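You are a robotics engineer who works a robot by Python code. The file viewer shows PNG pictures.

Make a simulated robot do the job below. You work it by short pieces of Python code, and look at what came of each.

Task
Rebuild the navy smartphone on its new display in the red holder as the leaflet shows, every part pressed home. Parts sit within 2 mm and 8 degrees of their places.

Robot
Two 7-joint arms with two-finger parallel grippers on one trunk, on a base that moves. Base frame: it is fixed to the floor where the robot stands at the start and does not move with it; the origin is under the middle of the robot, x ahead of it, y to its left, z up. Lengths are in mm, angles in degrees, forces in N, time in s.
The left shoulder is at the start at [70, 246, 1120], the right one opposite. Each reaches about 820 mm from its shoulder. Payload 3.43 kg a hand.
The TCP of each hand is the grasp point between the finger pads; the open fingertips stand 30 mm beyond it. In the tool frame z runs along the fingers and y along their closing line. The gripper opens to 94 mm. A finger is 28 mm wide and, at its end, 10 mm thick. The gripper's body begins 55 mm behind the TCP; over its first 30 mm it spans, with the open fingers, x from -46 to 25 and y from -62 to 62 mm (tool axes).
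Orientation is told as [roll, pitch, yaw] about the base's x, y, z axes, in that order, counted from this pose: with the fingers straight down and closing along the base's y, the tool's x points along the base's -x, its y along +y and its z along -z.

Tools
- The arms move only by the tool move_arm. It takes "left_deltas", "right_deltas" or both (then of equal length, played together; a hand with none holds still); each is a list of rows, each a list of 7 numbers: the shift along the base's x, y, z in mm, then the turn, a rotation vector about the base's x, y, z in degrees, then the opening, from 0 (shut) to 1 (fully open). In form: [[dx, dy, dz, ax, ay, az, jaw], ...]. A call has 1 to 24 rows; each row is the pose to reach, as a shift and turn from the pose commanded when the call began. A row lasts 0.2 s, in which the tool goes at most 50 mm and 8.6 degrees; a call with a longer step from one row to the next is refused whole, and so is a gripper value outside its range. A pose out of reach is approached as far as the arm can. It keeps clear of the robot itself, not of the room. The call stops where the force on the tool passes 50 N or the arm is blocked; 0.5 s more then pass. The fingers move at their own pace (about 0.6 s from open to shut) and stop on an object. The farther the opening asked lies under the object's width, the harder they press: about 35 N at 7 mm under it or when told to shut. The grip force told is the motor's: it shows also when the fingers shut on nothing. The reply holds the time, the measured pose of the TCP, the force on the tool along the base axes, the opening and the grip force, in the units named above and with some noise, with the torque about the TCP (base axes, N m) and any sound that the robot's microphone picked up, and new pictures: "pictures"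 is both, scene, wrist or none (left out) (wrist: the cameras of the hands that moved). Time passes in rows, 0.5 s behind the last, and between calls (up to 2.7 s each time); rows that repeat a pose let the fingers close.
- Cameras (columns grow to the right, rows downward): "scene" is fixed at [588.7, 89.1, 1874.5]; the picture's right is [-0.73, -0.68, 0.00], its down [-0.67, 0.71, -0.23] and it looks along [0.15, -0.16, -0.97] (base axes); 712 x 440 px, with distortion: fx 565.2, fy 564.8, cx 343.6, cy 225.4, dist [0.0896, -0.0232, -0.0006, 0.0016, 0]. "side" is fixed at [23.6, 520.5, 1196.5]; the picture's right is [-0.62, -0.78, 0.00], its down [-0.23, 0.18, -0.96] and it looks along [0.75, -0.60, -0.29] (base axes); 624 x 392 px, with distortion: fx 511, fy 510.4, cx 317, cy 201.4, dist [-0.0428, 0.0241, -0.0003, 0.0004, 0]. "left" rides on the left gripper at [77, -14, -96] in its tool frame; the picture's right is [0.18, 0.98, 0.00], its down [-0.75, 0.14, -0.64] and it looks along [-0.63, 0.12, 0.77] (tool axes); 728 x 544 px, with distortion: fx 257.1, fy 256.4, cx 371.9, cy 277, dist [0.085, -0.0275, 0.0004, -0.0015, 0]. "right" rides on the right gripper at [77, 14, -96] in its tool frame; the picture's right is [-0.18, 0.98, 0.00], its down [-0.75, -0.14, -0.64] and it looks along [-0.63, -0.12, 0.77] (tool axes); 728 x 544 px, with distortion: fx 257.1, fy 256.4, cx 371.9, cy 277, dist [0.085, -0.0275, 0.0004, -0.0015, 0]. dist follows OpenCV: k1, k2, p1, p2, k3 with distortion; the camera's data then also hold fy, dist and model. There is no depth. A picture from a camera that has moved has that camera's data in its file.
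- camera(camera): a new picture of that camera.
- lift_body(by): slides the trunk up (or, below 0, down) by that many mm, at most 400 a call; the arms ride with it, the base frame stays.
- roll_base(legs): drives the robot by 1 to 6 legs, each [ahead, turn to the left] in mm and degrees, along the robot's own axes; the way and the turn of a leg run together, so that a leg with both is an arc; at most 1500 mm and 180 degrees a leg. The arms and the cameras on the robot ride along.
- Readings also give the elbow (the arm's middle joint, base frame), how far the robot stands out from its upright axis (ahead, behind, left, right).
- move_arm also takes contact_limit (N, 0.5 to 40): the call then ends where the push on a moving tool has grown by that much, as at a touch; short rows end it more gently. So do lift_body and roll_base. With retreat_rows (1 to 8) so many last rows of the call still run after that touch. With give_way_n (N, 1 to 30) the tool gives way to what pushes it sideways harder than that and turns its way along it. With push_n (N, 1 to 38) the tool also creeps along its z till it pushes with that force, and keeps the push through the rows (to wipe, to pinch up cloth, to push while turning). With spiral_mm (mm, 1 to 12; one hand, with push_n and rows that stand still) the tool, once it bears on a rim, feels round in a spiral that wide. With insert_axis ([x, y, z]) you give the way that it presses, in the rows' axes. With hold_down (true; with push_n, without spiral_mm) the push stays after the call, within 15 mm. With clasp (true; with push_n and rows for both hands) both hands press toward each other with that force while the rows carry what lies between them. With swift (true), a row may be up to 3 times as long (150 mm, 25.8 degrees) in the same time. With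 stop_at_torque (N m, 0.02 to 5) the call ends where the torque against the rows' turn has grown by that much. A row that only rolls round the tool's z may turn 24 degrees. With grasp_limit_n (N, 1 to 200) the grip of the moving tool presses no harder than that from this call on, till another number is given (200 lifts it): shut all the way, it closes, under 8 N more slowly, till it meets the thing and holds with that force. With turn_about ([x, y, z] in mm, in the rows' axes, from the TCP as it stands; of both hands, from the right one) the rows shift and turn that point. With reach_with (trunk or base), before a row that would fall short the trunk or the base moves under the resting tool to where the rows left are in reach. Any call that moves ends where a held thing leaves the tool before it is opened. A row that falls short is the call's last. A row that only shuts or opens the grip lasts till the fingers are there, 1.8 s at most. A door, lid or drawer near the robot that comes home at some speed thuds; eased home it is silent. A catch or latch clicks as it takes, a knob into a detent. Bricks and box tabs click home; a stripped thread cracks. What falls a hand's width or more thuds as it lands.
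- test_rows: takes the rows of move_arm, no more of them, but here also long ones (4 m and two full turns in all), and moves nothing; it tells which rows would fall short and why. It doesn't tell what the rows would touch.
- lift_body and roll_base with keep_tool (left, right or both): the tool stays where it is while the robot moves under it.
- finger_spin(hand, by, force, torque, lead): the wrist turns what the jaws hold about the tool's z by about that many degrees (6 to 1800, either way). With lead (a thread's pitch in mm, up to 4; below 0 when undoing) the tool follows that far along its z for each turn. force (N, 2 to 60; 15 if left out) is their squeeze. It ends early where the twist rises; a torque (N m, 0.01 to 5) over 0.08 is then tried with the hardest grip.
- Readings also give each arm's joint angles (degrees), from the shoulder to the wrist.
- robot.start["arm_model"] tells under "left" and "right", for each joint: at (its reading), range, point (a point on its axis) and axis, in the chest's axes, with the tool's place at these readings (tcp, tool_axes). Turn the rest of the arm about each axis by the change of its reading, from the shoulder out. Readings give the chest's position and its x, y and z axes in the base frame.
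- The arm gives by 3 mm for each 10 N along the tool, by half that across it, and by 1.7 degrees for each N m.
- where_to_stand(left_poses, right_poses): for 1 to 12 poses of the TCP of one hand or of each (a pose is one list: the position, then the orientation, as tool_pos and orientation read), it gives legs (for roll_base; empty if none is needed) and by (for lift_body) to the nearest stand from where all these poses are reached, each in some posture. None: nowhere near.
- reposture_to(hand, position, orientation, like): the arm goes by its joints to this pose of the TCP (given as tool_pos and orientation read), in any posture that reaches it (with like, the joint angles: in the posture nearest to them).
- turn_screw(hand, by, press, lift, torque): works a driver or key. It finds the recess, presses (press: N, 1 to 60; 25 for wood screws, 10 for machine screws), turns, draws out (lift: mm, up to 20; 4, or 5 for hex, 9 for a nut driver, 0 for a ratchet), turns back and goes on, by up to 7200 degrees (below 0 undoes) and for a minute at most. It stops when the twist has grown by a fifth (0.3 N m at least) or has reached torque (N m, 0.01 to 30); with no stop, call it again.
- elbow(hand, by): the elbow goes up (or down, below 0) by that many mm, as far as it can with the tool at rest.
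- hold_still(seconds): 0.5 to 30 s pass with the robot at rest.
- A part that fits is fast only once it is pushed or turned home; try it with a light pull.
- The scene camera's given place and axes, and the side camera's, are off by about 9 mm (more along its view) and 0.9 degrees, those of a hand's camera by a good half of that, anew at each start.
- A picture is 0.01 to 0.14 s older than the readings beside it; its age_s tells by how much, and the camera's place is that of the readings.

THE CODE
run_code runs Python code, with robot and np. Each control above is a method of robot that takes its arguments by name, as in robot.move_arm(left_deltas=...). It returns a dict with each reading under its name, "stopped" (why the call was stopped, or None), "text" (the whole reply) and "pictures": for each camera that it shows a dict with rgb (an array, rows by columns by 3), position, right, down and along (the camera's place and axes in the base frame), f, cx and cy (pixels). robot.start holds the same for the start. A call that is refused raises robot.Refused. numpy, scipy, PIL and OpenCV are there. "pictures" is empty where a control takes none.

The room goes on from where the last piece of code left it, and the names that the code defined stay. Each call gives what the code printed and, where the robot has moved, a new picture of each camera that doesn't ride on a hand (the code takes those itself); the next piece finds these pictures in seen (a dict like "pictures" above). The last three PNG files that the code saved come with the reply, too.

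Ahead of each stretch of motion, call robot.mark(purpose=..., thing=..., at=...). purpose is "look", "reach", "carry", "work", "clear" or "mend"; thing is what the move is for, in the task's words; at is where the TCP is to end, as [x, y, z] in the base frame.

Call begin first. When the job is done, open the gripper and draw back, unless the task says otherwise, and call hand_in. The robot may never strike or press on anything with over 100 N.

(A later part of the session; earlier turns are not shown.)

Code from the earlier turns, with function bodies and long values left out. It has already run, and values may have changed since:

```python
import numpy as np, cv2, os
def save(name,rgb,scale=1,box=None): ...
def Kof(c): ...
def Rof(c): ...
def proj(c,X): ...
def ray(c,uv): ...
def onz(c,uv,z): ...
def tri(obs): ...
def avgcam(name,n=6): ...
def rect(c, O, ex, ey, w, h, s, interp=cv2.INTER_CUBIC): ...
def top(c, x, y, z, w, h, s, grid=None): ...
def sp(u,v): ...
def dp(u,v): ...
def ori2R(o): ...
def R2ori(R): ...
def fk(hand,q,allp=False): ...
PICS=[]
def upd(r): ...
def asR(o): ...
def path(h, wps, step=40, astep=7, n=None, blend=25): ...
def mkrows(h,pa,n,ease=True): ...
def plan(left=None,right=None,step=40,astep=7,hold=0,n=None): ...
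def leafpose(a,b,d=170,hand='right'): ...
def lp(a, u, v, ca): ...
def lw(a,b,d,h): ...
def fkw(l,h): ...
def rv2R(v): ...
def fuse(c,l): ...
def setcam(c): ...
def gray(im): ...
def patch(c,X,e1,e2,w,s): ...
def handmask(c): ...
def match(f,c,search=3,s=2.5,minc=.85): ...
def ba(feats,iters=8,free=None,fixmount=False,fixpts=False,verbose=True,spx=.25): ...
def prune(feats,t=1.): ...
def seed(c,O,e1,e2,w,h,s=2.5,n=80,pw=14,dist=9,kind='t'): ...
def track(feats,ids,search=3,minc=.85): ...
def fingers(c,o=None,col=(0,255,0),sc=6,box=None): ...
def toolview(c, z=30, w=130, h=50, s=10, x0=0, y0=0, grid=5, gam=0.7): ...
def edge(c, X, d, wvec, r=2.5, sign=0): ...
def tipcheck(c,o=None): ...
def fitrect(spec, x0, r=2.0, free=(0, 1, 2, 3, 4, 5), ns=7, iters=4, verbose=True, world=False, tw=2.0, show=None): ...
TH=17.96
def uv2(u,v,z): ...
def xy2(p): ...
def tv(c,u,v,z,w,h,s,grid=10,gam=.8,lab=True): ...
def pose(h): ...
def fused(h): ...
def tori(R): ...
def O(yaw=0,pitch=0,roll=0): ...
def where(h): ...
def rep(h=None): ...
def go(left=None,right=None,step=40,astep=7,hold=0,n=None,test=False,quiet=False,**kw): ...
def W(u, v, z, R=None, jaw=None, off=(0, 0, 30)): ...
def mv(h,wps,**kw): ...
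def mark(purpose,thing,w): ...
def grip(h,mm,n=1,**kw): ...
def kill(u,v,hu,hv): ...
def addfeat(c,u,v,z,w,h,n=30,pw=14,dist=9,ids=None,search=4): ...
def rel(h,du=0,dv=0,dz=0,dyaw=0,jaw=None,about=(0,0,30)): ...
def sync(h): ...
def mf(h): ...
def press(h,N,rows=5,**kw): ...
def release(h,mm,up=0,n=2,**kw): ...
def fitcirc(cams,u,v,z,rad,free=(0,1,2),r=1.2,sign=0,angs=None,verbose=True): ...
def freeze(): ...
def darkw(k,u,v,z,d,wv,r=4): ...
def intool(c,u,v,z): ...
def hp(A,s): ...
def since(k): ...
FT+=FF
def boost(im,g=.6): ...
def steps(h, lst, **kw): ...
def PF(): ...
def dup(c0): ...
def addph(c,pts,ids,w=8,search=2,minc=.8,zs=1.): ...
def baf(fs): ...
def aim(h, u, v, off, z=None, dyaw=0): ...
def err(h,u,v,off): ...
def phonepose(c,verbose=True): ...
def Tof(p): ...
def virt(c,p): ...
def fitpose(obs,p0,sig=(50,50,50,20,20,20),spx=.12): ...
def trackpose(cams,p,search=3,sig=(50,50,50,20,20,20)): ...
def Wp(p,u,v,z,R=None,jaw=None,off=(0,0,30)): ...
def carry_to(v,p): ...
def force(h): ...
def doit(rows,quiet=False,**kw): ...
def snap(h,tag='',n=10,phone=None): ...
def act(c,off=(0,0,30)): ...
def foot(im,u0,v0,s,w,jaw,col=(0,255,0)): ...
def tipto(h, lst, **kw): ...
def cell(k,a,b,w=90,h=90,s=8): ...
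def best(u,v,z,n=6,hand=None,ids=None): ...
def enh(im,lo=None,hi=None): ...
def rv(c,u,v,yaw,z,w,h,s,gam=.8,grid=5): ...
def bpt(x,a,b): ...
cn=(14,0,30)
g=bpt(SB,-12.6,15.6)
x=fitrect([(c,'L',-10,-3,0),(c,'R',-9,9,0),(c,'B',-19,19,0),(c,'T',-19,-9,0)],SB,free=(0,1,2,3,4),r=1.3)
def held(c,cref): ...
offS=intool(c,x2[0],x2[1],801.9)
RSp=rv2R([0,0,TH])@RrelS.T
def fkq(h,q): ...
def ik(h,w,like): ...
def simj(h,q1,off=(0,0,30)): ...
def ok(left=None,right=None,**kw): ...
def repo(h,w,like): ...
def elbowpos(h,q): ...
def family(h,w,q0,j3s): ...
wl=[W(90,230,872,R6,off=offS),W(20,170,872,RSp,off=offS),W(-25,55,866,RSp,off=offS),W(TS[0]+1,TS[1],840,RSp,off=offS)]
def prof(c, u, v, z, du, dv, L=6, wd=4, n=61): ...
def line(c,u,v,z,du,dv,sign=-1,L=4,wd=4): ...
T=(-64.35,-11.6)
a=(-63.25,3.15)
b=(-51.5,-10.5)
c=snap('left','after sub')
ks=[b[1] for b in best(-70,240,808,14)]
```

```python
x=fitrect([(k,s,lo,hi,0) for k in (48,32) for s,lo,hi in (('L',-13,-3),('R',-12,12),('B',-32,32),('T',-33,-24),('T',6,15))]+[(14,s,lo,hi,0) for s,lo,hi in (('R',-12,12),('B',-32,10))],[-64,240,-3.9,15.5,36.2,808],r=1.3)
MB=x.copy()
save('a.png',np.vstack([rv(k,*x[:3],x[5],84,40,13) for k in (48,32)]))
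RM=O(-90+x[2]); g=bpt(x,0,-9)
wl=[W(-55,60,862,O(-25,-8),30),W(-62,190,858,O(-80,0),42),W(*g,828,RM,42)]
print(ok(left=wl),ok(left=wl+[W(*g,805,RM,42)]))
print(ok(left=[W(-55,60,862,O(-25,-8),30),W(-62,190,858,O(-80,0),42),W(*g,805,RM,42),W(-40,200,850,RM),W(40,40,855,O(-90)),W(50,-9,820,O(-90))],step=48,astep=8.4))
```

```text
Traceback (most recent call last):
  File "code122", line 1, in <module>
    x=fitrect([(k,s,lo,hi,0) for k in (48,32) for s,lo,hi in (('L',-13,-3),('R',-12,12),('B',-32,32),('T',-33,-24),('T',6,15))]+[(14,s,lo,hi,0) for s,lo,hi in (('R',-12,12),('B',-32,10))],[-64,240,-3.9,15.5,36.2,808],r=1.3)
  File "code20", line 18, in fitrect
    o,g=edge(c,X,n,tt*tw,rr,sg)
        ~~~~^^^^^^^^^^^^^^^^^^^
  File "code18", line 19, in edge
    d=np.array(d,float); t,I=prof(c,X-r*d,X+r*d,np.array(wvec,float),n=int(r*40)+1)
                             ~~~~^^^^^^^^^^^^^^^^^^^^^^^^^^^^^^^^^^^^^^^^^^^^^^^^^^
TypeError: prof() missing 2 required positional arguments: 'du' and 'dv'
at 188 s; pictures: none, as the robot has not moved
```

```python
import linecache,re
prof2=prof
def line(c,u,v,z,du,dv,sign=-1,L=4,wd=4):
    t,p=prof2(c,u,v,z,du,dv,L,wd); p=p.mean(1)*sign; p=p-np.linspace(p[:5].mean(),p[-5:].mean(),len(p)); p=np.clip(p-.4*p.max(),0,None); o=(p*t).sum()/p.sum(); return round(float(u+du*o),2),round(float(v+dv*o),2)
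defs={}
for k in sorted([k for k in linecache.cache if k.startswith('code')],key=lambda s:int(s[4:])):
    src=''.join(linecache.cache[k][2])
    for m in re.finditer(r'^def (\w+)\(',src,re.M): defs.setdefault(m.group(1),[]).append(k)
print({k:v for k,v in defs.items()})
import ast
for k in defs['prof']:
    src=''.join(linecache.cache[k][2])
    for nd in ast.parse(src).body:
        if isinstance(nd,ast.FunctionDef) and nd.name=='prof': print(k); print(ast.get_source_segment(src,nd))
```

```text
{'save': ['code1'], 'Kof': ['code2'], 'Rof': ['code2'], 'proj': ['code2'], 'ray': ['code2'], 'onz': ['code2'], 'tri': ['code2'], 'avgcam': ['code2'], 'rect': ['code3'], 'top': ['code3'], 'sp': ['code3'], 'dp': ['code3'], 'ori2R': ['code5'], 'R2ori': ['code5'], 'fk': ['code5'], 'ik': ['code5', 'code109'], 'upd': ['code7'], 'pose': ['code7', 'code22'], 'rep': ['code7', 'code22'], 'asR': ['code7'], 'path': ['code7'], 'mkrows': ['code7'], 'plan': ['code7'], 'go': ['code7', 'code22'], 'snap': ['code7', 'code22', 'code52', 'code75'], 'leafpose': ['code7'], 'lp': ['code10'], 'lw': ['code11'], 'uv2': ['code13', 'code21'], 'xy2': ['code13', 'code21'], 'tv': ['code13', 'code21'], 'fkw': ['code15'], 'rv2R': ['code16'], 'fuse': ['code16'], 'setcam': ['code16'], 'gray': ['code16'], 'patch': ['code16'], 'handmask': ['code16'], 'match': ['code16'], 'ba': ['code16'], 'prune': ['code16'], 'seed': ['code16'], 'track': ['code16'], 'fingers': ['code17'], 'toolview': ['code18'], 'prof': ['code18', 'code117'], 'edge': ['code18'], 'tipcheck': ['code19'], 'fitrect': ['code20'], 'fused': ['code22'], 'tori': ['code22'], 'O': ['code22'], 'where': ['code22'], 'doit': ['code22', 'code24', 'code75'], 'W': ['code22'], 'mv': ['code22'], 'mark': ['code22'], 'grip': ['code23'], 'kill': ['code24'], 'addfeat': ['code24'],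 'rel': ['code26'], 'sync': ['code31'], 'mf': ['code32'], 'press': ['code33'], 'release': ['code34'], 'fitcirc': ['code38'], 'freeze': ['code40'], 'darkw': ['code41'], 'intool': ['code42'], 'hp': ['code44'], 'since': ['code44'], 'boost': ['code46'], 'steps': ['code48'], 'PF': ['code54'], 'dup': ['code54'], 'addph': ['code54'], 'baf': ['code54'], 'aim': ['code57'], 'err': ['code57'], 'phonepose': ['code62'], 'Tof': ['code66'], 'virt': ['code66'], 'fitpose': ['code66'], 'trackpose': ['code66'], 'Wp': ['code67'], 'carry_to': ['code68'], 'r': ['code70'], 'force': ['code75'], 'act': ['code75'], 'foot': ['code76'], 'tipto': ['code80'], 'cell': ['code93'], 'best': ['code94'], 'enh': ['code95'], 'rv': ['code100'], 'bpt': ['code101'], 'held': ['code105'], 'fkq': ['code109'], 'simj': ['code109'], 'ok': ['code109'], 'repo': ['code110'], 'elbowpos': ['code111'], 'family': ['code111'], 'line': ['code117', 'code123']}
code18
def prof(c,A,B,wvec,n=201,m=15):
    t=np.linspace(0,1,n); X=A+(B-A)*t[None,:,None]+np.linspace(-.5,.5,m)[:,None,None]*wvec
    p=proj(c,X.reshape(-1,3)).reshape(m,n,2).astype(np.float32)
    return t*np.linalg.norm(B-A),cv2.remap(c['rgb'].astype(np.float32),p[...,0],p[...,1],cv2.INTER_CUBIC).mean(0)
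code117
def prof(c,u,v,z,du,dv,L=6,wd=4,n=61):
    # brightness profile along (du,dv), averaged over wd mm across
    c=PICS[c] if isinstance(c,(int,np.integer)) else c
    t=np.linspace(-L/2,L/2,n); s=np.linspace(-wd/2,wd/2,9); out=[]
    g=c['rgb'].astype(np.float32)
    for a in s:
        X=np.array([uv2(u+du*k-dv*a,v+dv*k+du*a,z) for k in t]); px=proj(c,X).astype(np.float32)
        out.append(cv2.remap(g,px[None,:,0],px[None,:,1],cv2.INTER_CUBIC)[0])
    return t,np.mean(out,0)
at 188 s; pictures: none, as the robot has not moved
```

```python
src=''.join(linecache.cache['code18'][2])
for nd in ast.parse(src).body:
    if isinstance(nd,ast.FunctionDef) and nd.name=='prof': exec(ast.get_source_segment(src,nd))
x=fitrect([(k,s,lo,hi,0) for k in (48,32) for s,lo,hi in (('L',-13,-3),('R',-12,12),('B',-32,32),('T',-33,-24),('T',6,15))]+[(14,s,lo,hi,0) for s,lo,hi in (('R',-12,12),('B',-32,10))],[-64,240,-3.9,15.5,36.2,808],r=1.3)
MB=x.copy()
save('a.png',np.vstack([rv(k,*x[:3],x[5],84,40,13) for k in (48,32)]))
RM=O(-90+x[2]); g=bpt(x,0,-9)
wl=[W(-55,60,862,O(-25,-8),30),W(-62,190,858,O(-80,0),42),W(*g,828,RM,42)]
print(ok(left=wl),ok(left=wl+[W(*g,805,RM,42)]))
try: print(ok(left=[W(-55,60,862,O(-25,-8),30),W(-62,190,858,O(-80,0),42),W(*g,805,RM,42),W(-40,200,850,RM),W(40,40,855,O(-90)),W(50,-9,820,O(-90))],n=24))
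except Exception as e: print(e)
```

```text
u -63.99 v 239.97 yaw -4.70 L 30.09 W 71.39 z 809.83 | 48L -0.01~0.04 48R 0.07~0.10 48B -0.02~0.30 48T -0.03~0.36 32L -0.00~0.05 32R -0.03~0.13 32B -0.02~0.29 32T -0.02~0.36 14R -0.45~0.18 14B -0.14~1.06
True True
True
at 188 s; pictures: scene, side, a.png
```

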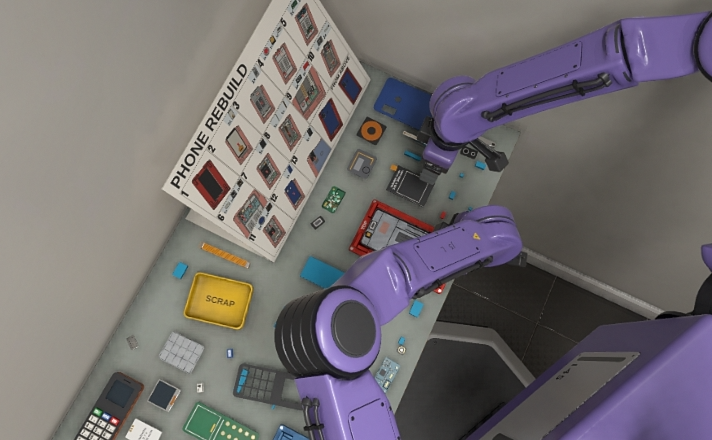

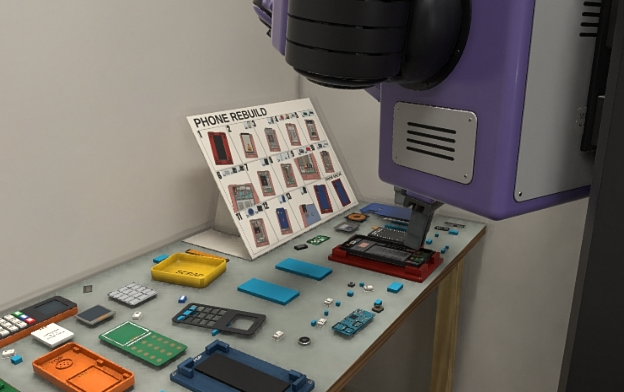

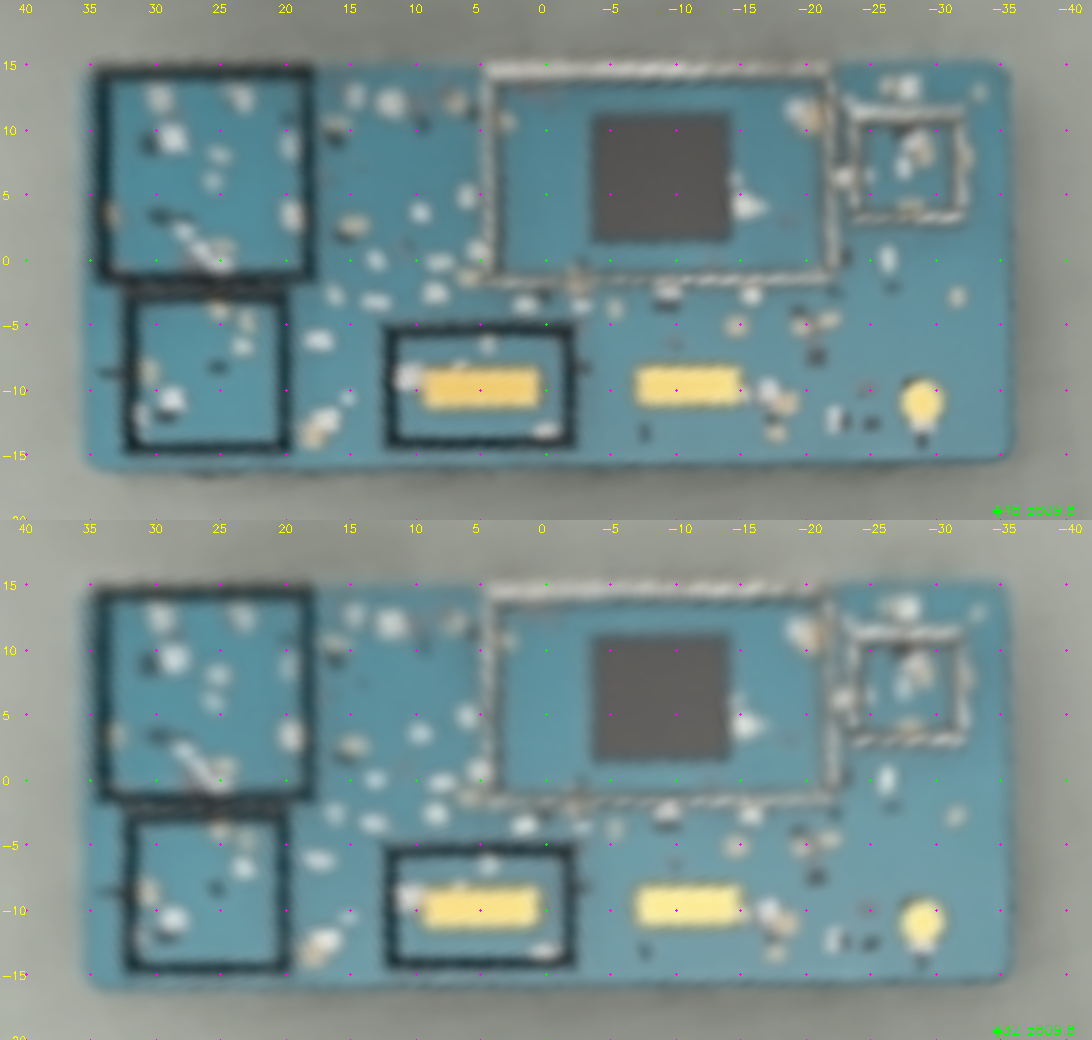

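```python
RM=O(-94.2); g=bpt(MB,0,-9)
wl=[W(-55,60,862,O(-25,-8),30),W(-62,190,856,O(-80,0),42),W(*g,826,RM,42)]
mark('reach','main board',W(*g,806,RM))
if ok(left=wl):
    r=go(left=wl)
    c=snap('left','over main board')
    new=addfeat(PICS[48],-64,240,808,66,26,n=24,pw=7,dist=5,ids=[48,32,c['id']],search=3)
    print([(xy2(f['X']).round(1).tolist(),len(f['obs'])) for f in new])
    save('a.png',np.vstack([rv(k,MB[0],MB[1],-4.2,808,84,40,13) for k in (48,c)]))
    save('b.png',c['rgb'],1.5)
```

```text
left tip [-65.2  230.87 826.2 ] ori [  0.02  -0.   -94.18] | read tip [-65.37 230.8  826.3 ] F [0.6 0.  0.8] T [0.01 0.01 0.03] open 41.7 grip 0.0 q [102, 25, 42, 139, -100, -64, 67] elb [135, 410, 1250]
  t 191.4 stopped: None chest z 1215.1 ["left joints allow a turn about the tool's z of: [270.0, -110.0]"]
pic 123 left over main board table feat 31 med 0.18 d [ 1.2  -0.8  -0.41] [-0.03  0.01 -0.  ] vs est [ 0.83 -1.02 -0.22]
   tip [-64.3  229.81 825.97] ori [  0.15  -0.08 -94.01]
   cmd tip [-64.39 229.9  825.98] ori [  0.06  -0.02 -94.13] g 0.94
[([-71.3, 250.3, 809.9], 3), ([-74.0, 241.7, 809.9], 3), ([-71.3, 270.8, 810.1], 3), ([-67.7, 257.8, 809.9], 3), ([-76.2, 224.8, 809.0], 2), ([-61.7, 224.7, 809.6], 3), ([-67.3, 262.9, 809.9], 3), ([-64.5, 247.6, 809.7], 2), ([-57.6, 210.9, 810.4], 2), ([-75.6, 259.0, 809.9], 3), ([-69.4, 239.7, 809.9], 3), ([-52.3, 266.1, 809.9], 3), ([-74.4, 232.6, 809.6], 3), ([-68.8, 225.1, 810.8], 2), ([-55.3, 216.1, 809.3], 2), ([-61.1, 216.4, 811.2], 2), ([-61.4, 260.2, 809.8], 3), ([-52.8, 257.0, 810.0], 3), ([-64.6, 253.9, 809.9], 3), ([-61.3, 265.3, 809.8], 3), ([-62.7, 208.7, 812.5], 2), ([-59.4, 248.0, 809.8], 3), ([-66.1, 212.6, 812.3], 2), ([-64.6, 270.7, 810.0], 3)]
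at 191 s; pictures: scene, side, a.png, b.png
```

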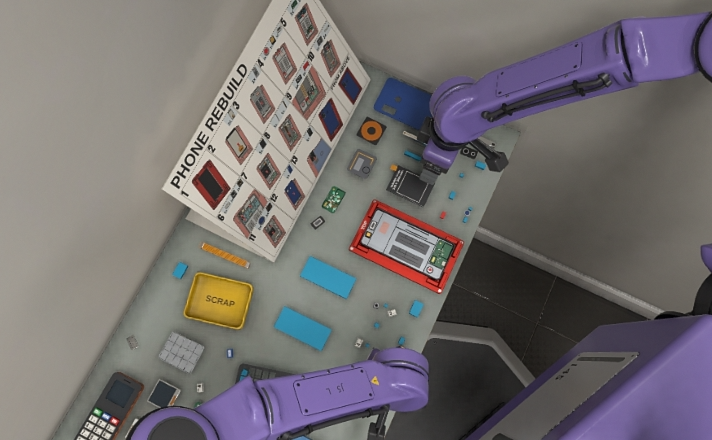

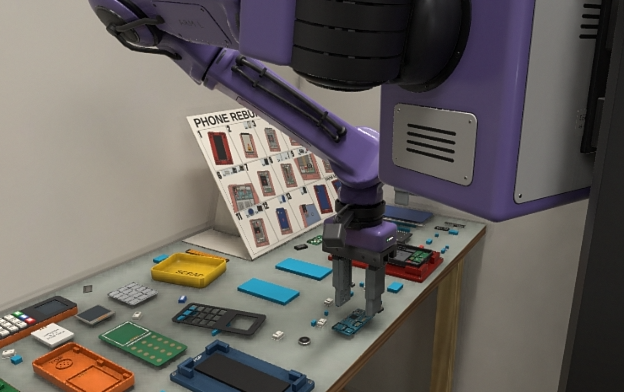

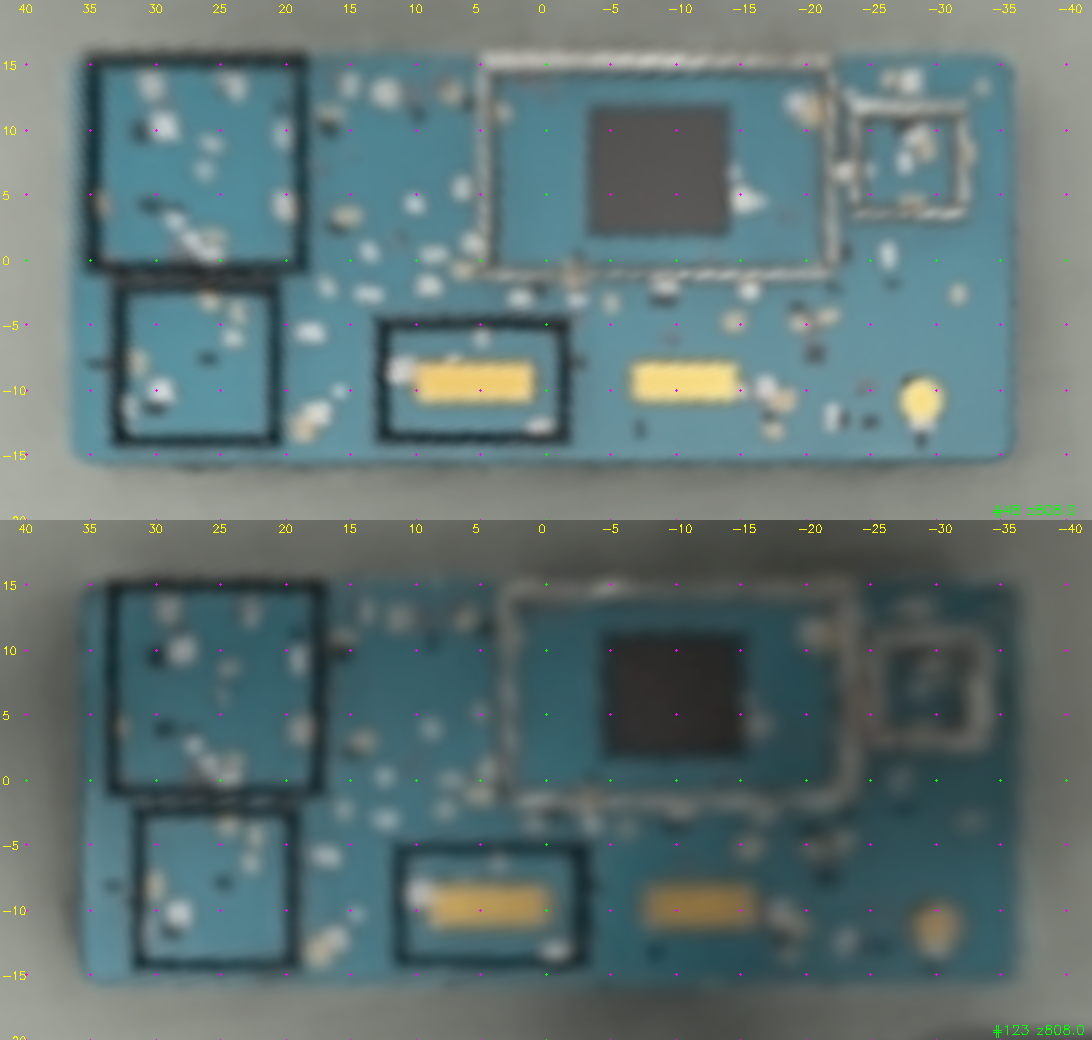

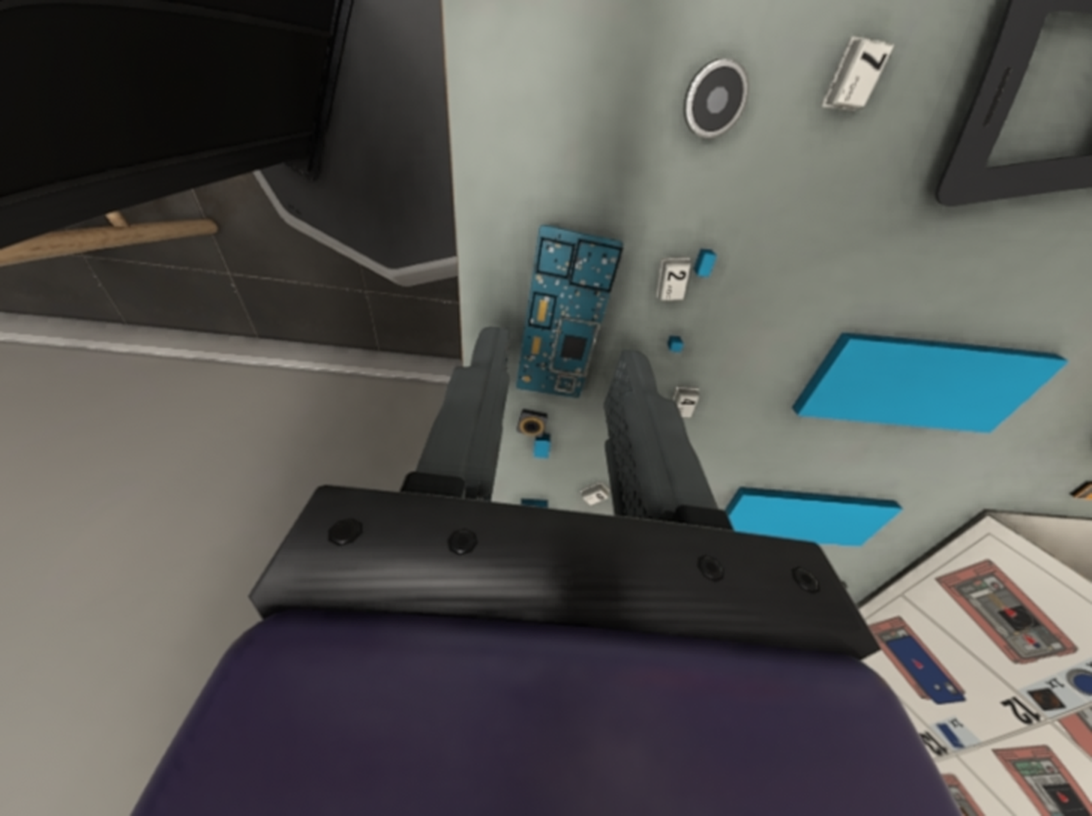

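```python
FT[:]=[f for f in FT if not any(f is n for n in new) or len(f['obs'])>=3]
MBF=[f for f in new if len(f['obs'])>=3]
x=fitrect([(k,s,lo,hi,0) for k in (48,123) for s,lo,hi in (('L',-13,-3),('R',-12,12),('B',-32,32),('T',-33,-24),('T',6,15))],[-64.2,239.9,-4.2,15.3,35.8,809.9],r=.9,free=(0,1,2,3,4))
MB=x.copy()
ims=[]
for k in (116,66,30,122):
    px=proj(PICS[k],uv2(-64,225,809))[0].astype(int); x0=min(px[0]-30,728-64)
    ims.append(cv2.resize(PICS[k]['rgb'][px[1]-40:px[1]+40,x0:x0+64],None,fx=6,fy=6,interpolation=cv2.INTER_CUBIC))
save('a.png',np.hstack(ims))
sd=avgcam('side',20); px=proj(PICS[15],uv2(-64,240,809))[0].astype(int)
save('b.png',sd['rgb'],12,(px[0]-40,px[1]-30,px[0]+40,px[1]+30))
save('c.png',np.vstack([rv(k,*MB[:3],809.9,84,50,10) for k in (116,66)]))
```

```text
u -64.03 v 240.15 yaw -4.60 L 30.11 W 71.21 z 809.90 | 48L -0.10~0.03 48R 0.21~0.10 48B -0.13~0.32 48T 0.01~0.24 123L 0.14~0.05 123R -0.15~0.03 123B 0.12~0.28 123T -0.04~0.14
at 191 s; pictures: a.png, b.png, c.png
```

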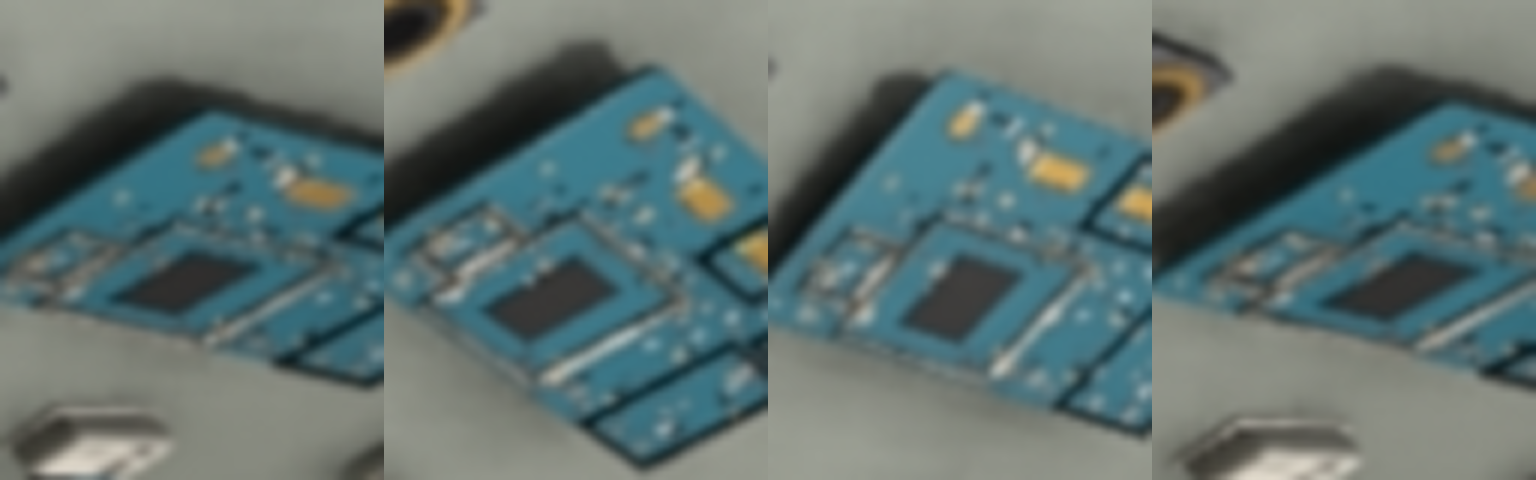

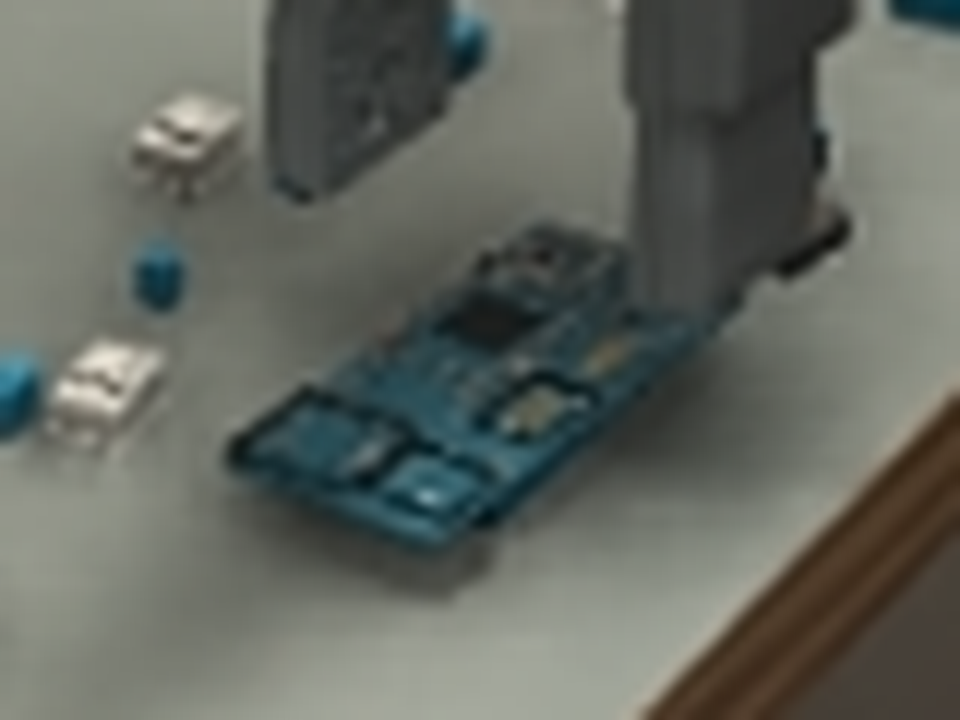

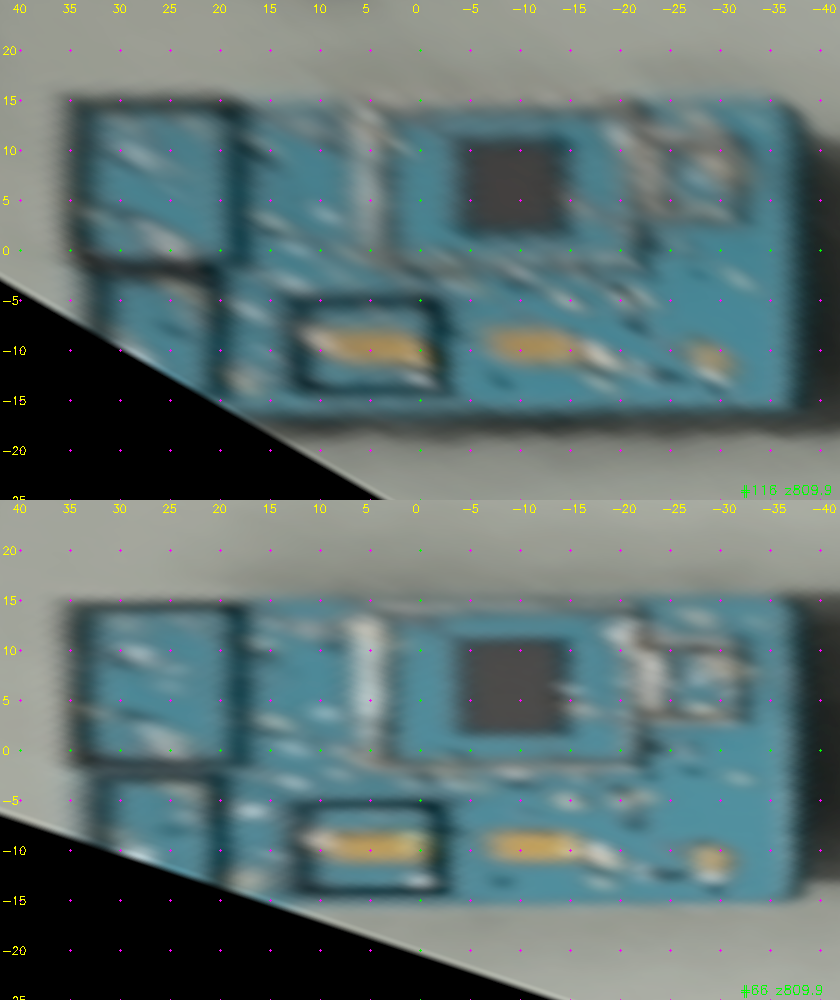

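```python
MB[2]=-4.3
RM=O(-94.3); g=bpt(MB,0,-9)
r=mv('left',[W(*g,814,RM,38),W(*g,807.3,RM,36)],step=8)
c=snap('left','around main board'); print(act(c),g)
e=act(c)[2]-807.2
r=steps('left',[(0,0,-e*.5,0)]*4,grasp_limit_n=12)
c=snap('left','main board gripped'); print(act(c))
x=fitrect([(c,s,lo,hi,0) for s,lo,hi in (('L',-13,-3),('B',14,32),('T',18,32))],MB,r=1,free=(0,1,2))
save('a.png',np.vstack([rv(k,*MB[:3],809.9,84,40,13) for k in (123,c)]))
```

```text
left tip [-64.84 231.27 807.27] ori [  0.02   0.   -94.27] | read tip [-66.09 232.21 807.03] F [-0.4  0.1  0.2] T [0.03 0.   0.01] open 36.6 grip 0.1 q [99, 24, 41, 137, -104, -63, 68] elb [137, 403, 1236]
  t 192.9 stopped: None chest z 1215.1 ["left joints allow a turn about the tool's z of: [260.0, -110.0]"]
pic 124 left around main board table feat 29 med 0.16 d [ 1.02 -0.3   0.12] [-0.03  0.04 -0.04] vs est [-0.25  0.42  0.04]
   tip [-65.05 231.69 807.32] ori [  0.11   0.   -94.08]
   cmd tip [-64.95 231.48 807.29] ori [  0.05   0.   -94.21] g 0.50
[-65.05 231.69 807.32] (np.float64(-64.7060288410475), np.float64(231.17169681290792))
left tip [-64.99 231.51 807.22] ori [  0.06   0.01 -94.19] | read tip [-65.79 231.92 806.87] F [-0.2 -0.5  0.3] T [-0.01  0.   -0.01] open 30.5 grip 10.6 q [99, 24, 41, 136, -104, -63, 68] elb [137, 403, 1236]
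  t 194.3 stopped: None chest z 1215.1 ["left joints allow a turn about the tool's z of: [260.0, -110.0]"]
pic 125 left main board gripped table feat 25 med 0.17 d [ 0.89 -0.09  0.05] [-0.03  0.01 -0.06] vs est [ 0.07  0.14 -0.13]
   tip [-64.91 231.65 807.09] ori [  0.1    0.01 -94.09]
   cmd tip [-64.96 231.56 807.17] ori [  0.07   0.01 -94.16] g 0.34
[-64.91 231.65 807.09]
u -64.01 v 240.37 yaw -4.48 L 30.11 W 71.21 z 809.90 | 125L -0.01~0.03 125B -0.03~0.30 125T -0.01~0.04
at 194 s; pictures: scene, side, a.png
```

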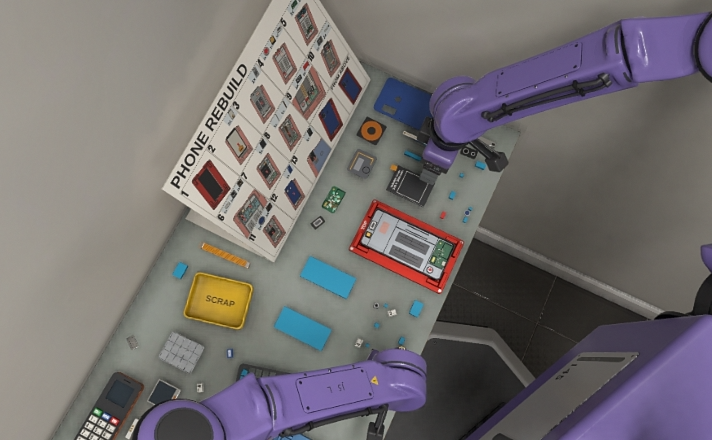

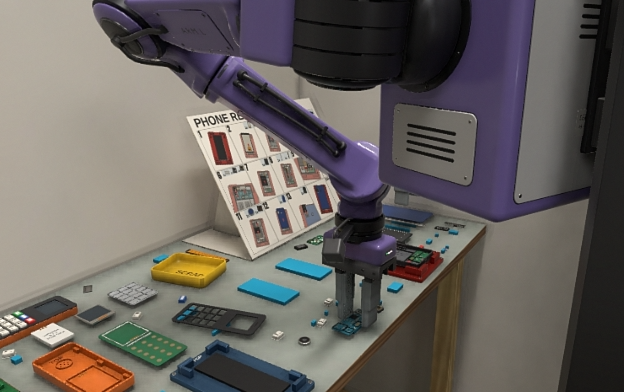

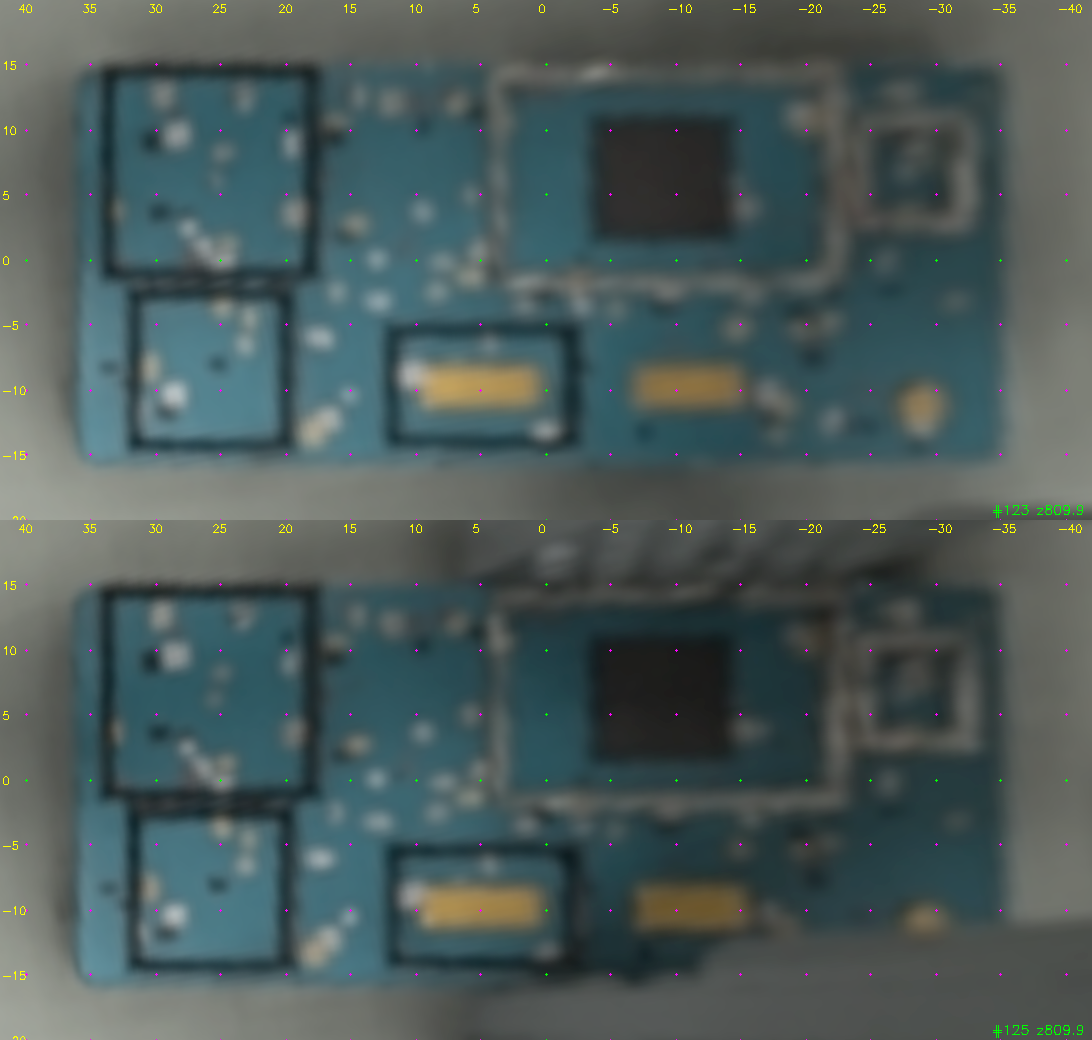

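```python
kill(-64,240,25,42)
cMB=c; MBg=MB.copy(); MBg[:2]=bpt(MB,-.25,.3); MBg[2]=-4.25
offM=intool(c,MBg[0],MBg[1],809.9); print(offM)
RMp=rv2R([0,0,TH])@(c['R'].T@rv2R([0,0,TH+MBg[2]])).T; print(tori(RMp))
TM=(50.25,0)
wl=[rel('left',dz=8),W(-55,225,845,RM,off=offM),W(30,50,856,RMp,off=offM),W(TM[0],TM[1]-.3,838,RMp,off=offM)]
if ok(left=wl,step=30) and ok(left=wl+[W(*TM,820,RMp,off=offM)],step=30):
    mark('carry','main board',W(*TM,823,RMp,off=offM))
    r=go(left=wl,step=30)
    c=snap('left','main board over bay'); print(act(c,offM),tori(c['R']))
    h=held(c,cMB)
    save('a.png',np.vstack([rv(k,*MBg[:3],809.9,84,40,11) for k in (cMB,h)]))
    save('b.png',tv(c,50,5,821,100,70,11,grid=5,gam=.6))
```

```text
[ 8.84  0.02 27.19]
[  0.1    0.01 -89.84]
left tip [ 49.88  -8.67 835.34] ori [  0.1    0.   -89.85] | read tip [ 49.35  -7.99 835.55] F [ 0.7 -0.1 -0.5] T [-0.01  0.03  0.01] open 30.5 grip 9.8 q [93, 0, 60, 82, -62, -71, 34] elb [92, 282, 1217]
  t 197.2 stopped: None chest z 1218.2 ["left joints allow a turn about the tool's z of: [210.0, -160.0]"]
pic 126 left main board over bay PHONE feat 15 med 0.24 d [ 0.02  0.14 -0.18] [0.02 0.01 0.05] vs est [-0.51  0.57 -0.07]
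   tip [ 49.39  -8.11 835.27] ori [  0.13  -0.02 -89.85]
   cmd tip [ 49.43  -8.16 835.28] ori [  0.11  -0.   -89.85] g 0.90
[ 49.38   0.73 838.08] [  0.13  -0.02 -89.85]
at 197 s; pictures: scene, side, a.png, b.png
```

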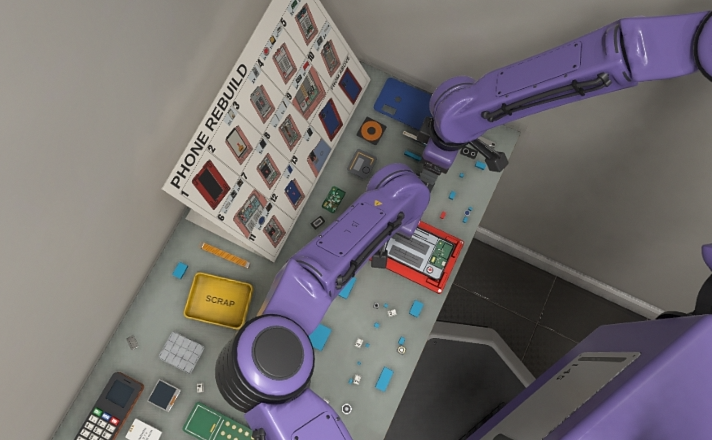

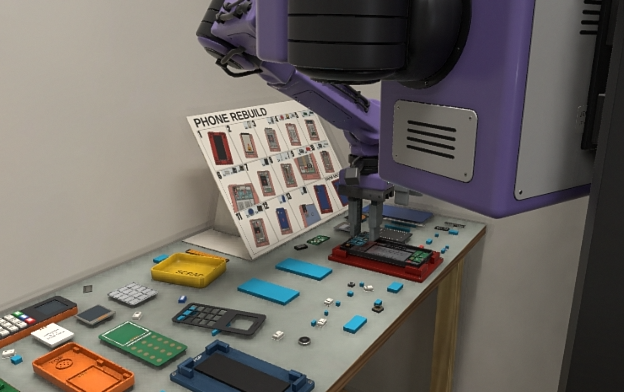

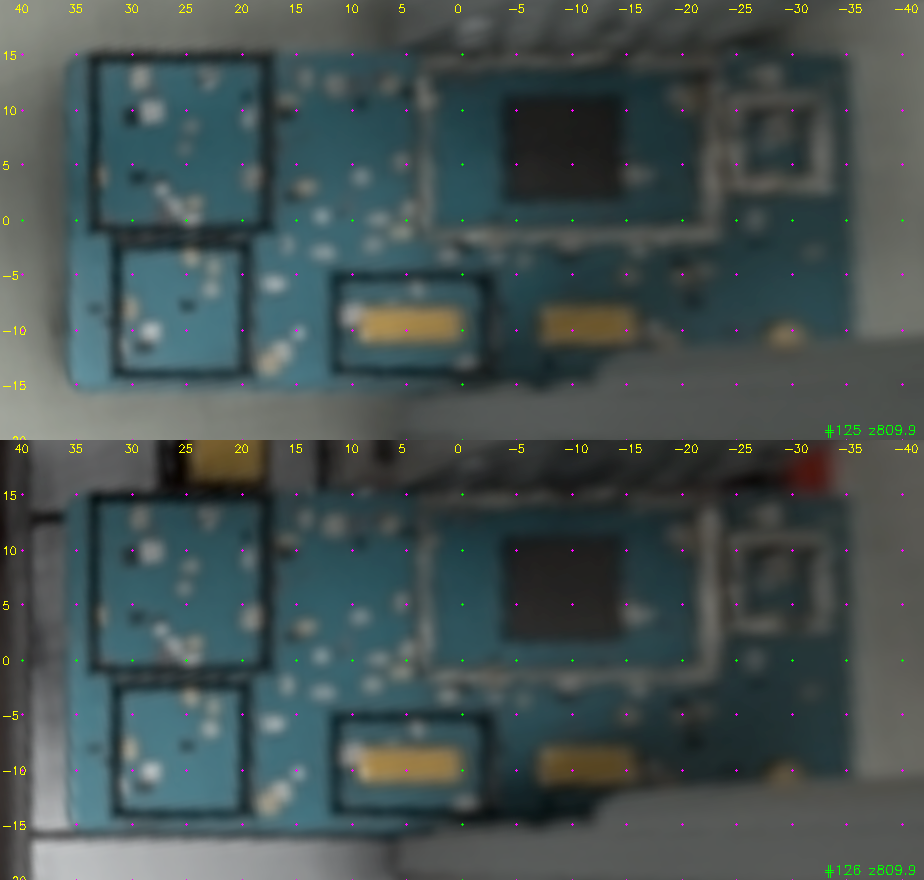

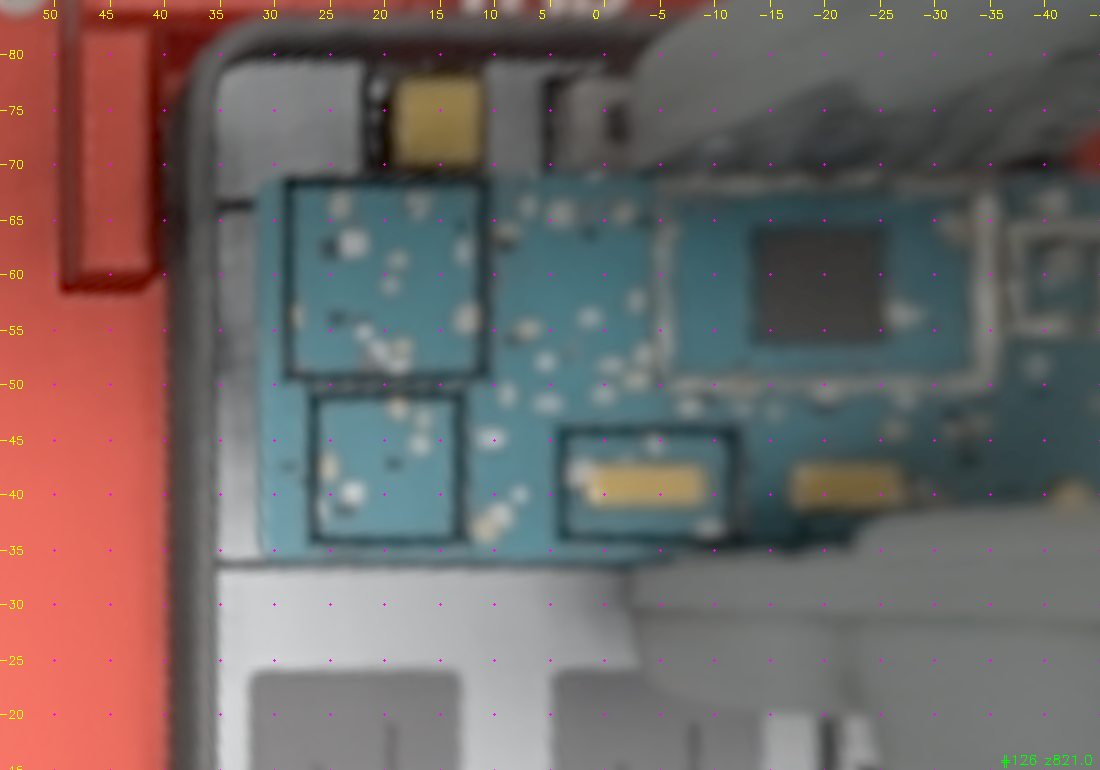

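```python
print(line(c,33.6,25,820,1,0),line(c,66.4,34,820,1,0,wd=2),line(106,33.6,20,820,1,0),line(106,66.4,28,820,1,0))
TM=(50.1,0)
r=mv('left',[W(*TM,828.3,RMp,off=offM)],step=8)
c=snap('left','main board at rim'); print(act(c,offM),tori(c['R']))
save('b.png',tv(c,50,15,826.6,70,70,14,grid=5,gam=.6))
```

```text
(33.8, 25.0) (66.48, 34.0) (33.57, 20.0) (66.34, 28.0)
left tip [ 50.12  -8.91 825.5 ] ori [  0.11  -0.01 -89.85] | read tip [ 50.25  -9.53 825.59] F [-0.1 -0.3 -0.1] T [-0.01 -0.02  0.01] open 30.5 grip 10.2 q [92, 0, 60, 81, -63, -71, 34] elb [98, 280, 1206]
  t 198.2 stopped: None chest z 1215.0 ["left joints allow a turn about the tool's z of: [210.0, -160.0]"]
pic 127 left main board at rim PHONE feat 14 med 0.28 d [-0.16  0.43  0.18] [0.03 0.02 0.06] vs est [ 0.   -0.14  0.18]
   tip [ 50.18  -9.08 825.68] ori [  0.22  -0.08 -89.86]
   cmd tip [ 50.14  -8.98 825.59] ori [  0.15  -0.03 -89.86] g 0.48
[ 50.17  -0.24 828.48] [  0.22  -0.08 -89.86]
at 198 s; pictures: scene, side, b.png
```

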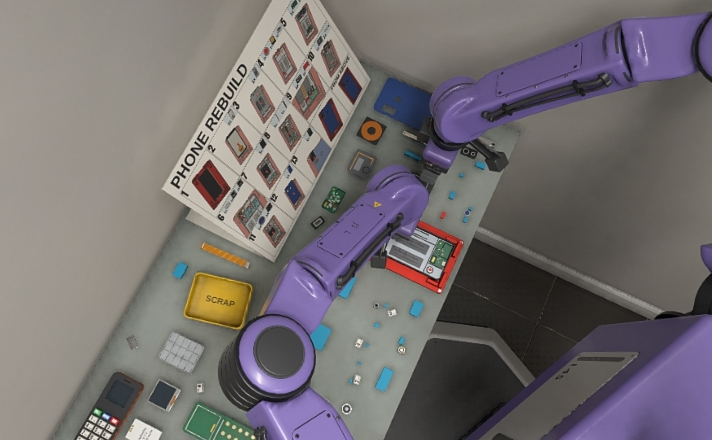

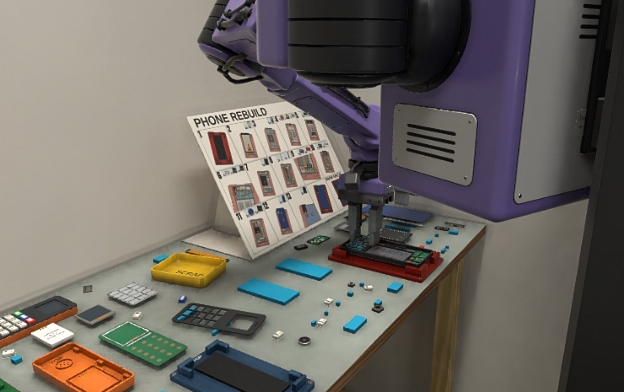

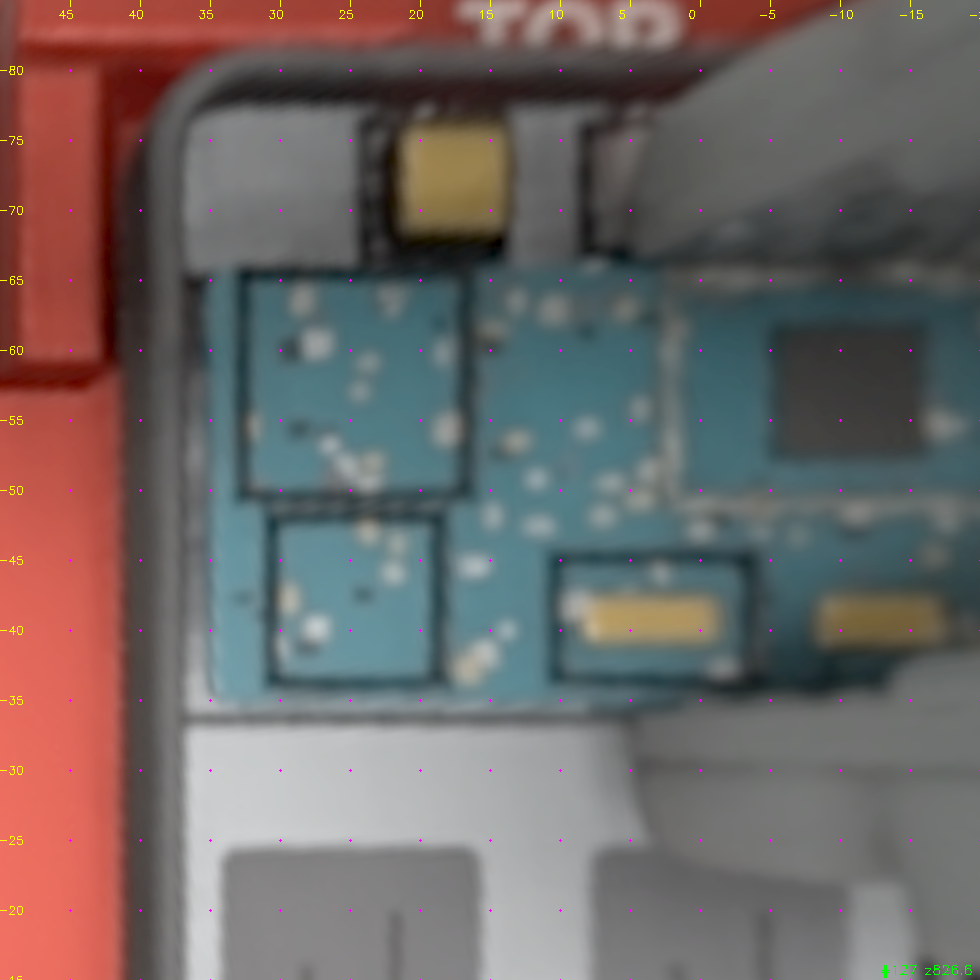

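```python
w=aim('left',50.1,0,offM,z=820.9)
r=mv('left',[w],n=4,contact_limit=2.5)
c=snap('left','main board low'); print(act(c,offM),act(c),tori(c['R']))
save('b.png',tv(c,50,15,823,70,70,14,grid=5,gam=.6))
```

```text
left tip [ 50.14  -8.87 820.94] ori [  0.15  -0.04 -89.87] | read tip [ 50.58  -9.25 821.7 ] F [-1.  -0.4 -0.6] T [-0.02 -0.02  0.  ] open 30.5 grip 10.3 q [91, 0, 59, 80, -64, -70, 34] elb [94, 283, 1208]
  t 199.2 stopped: None chest z 1215.0 ["left joints allow a turn about the tool's z of: [210.0, -160.0]"]
pic 128 left main board low PHONE feat 13 med 0.16 d [ 0.13  0.42 -0.17] [0.03 0.02 0.15] vs est [ 0.59 -0.13  0.52]
   tip [ 50.75  -9.03 821.47] ori [  0.21  -0.11 -89.83]
   cmd tip [ 50.34  -8.92 821.12] ori [  0.17  -0.06 -89.85] g 0.33
[ 50.73  -0.19 824.26] [ 50.75  -9.03 821.47] [  0.21  -0.11 -89.83]
at 199 s; pictures: scene, side, b.png
```

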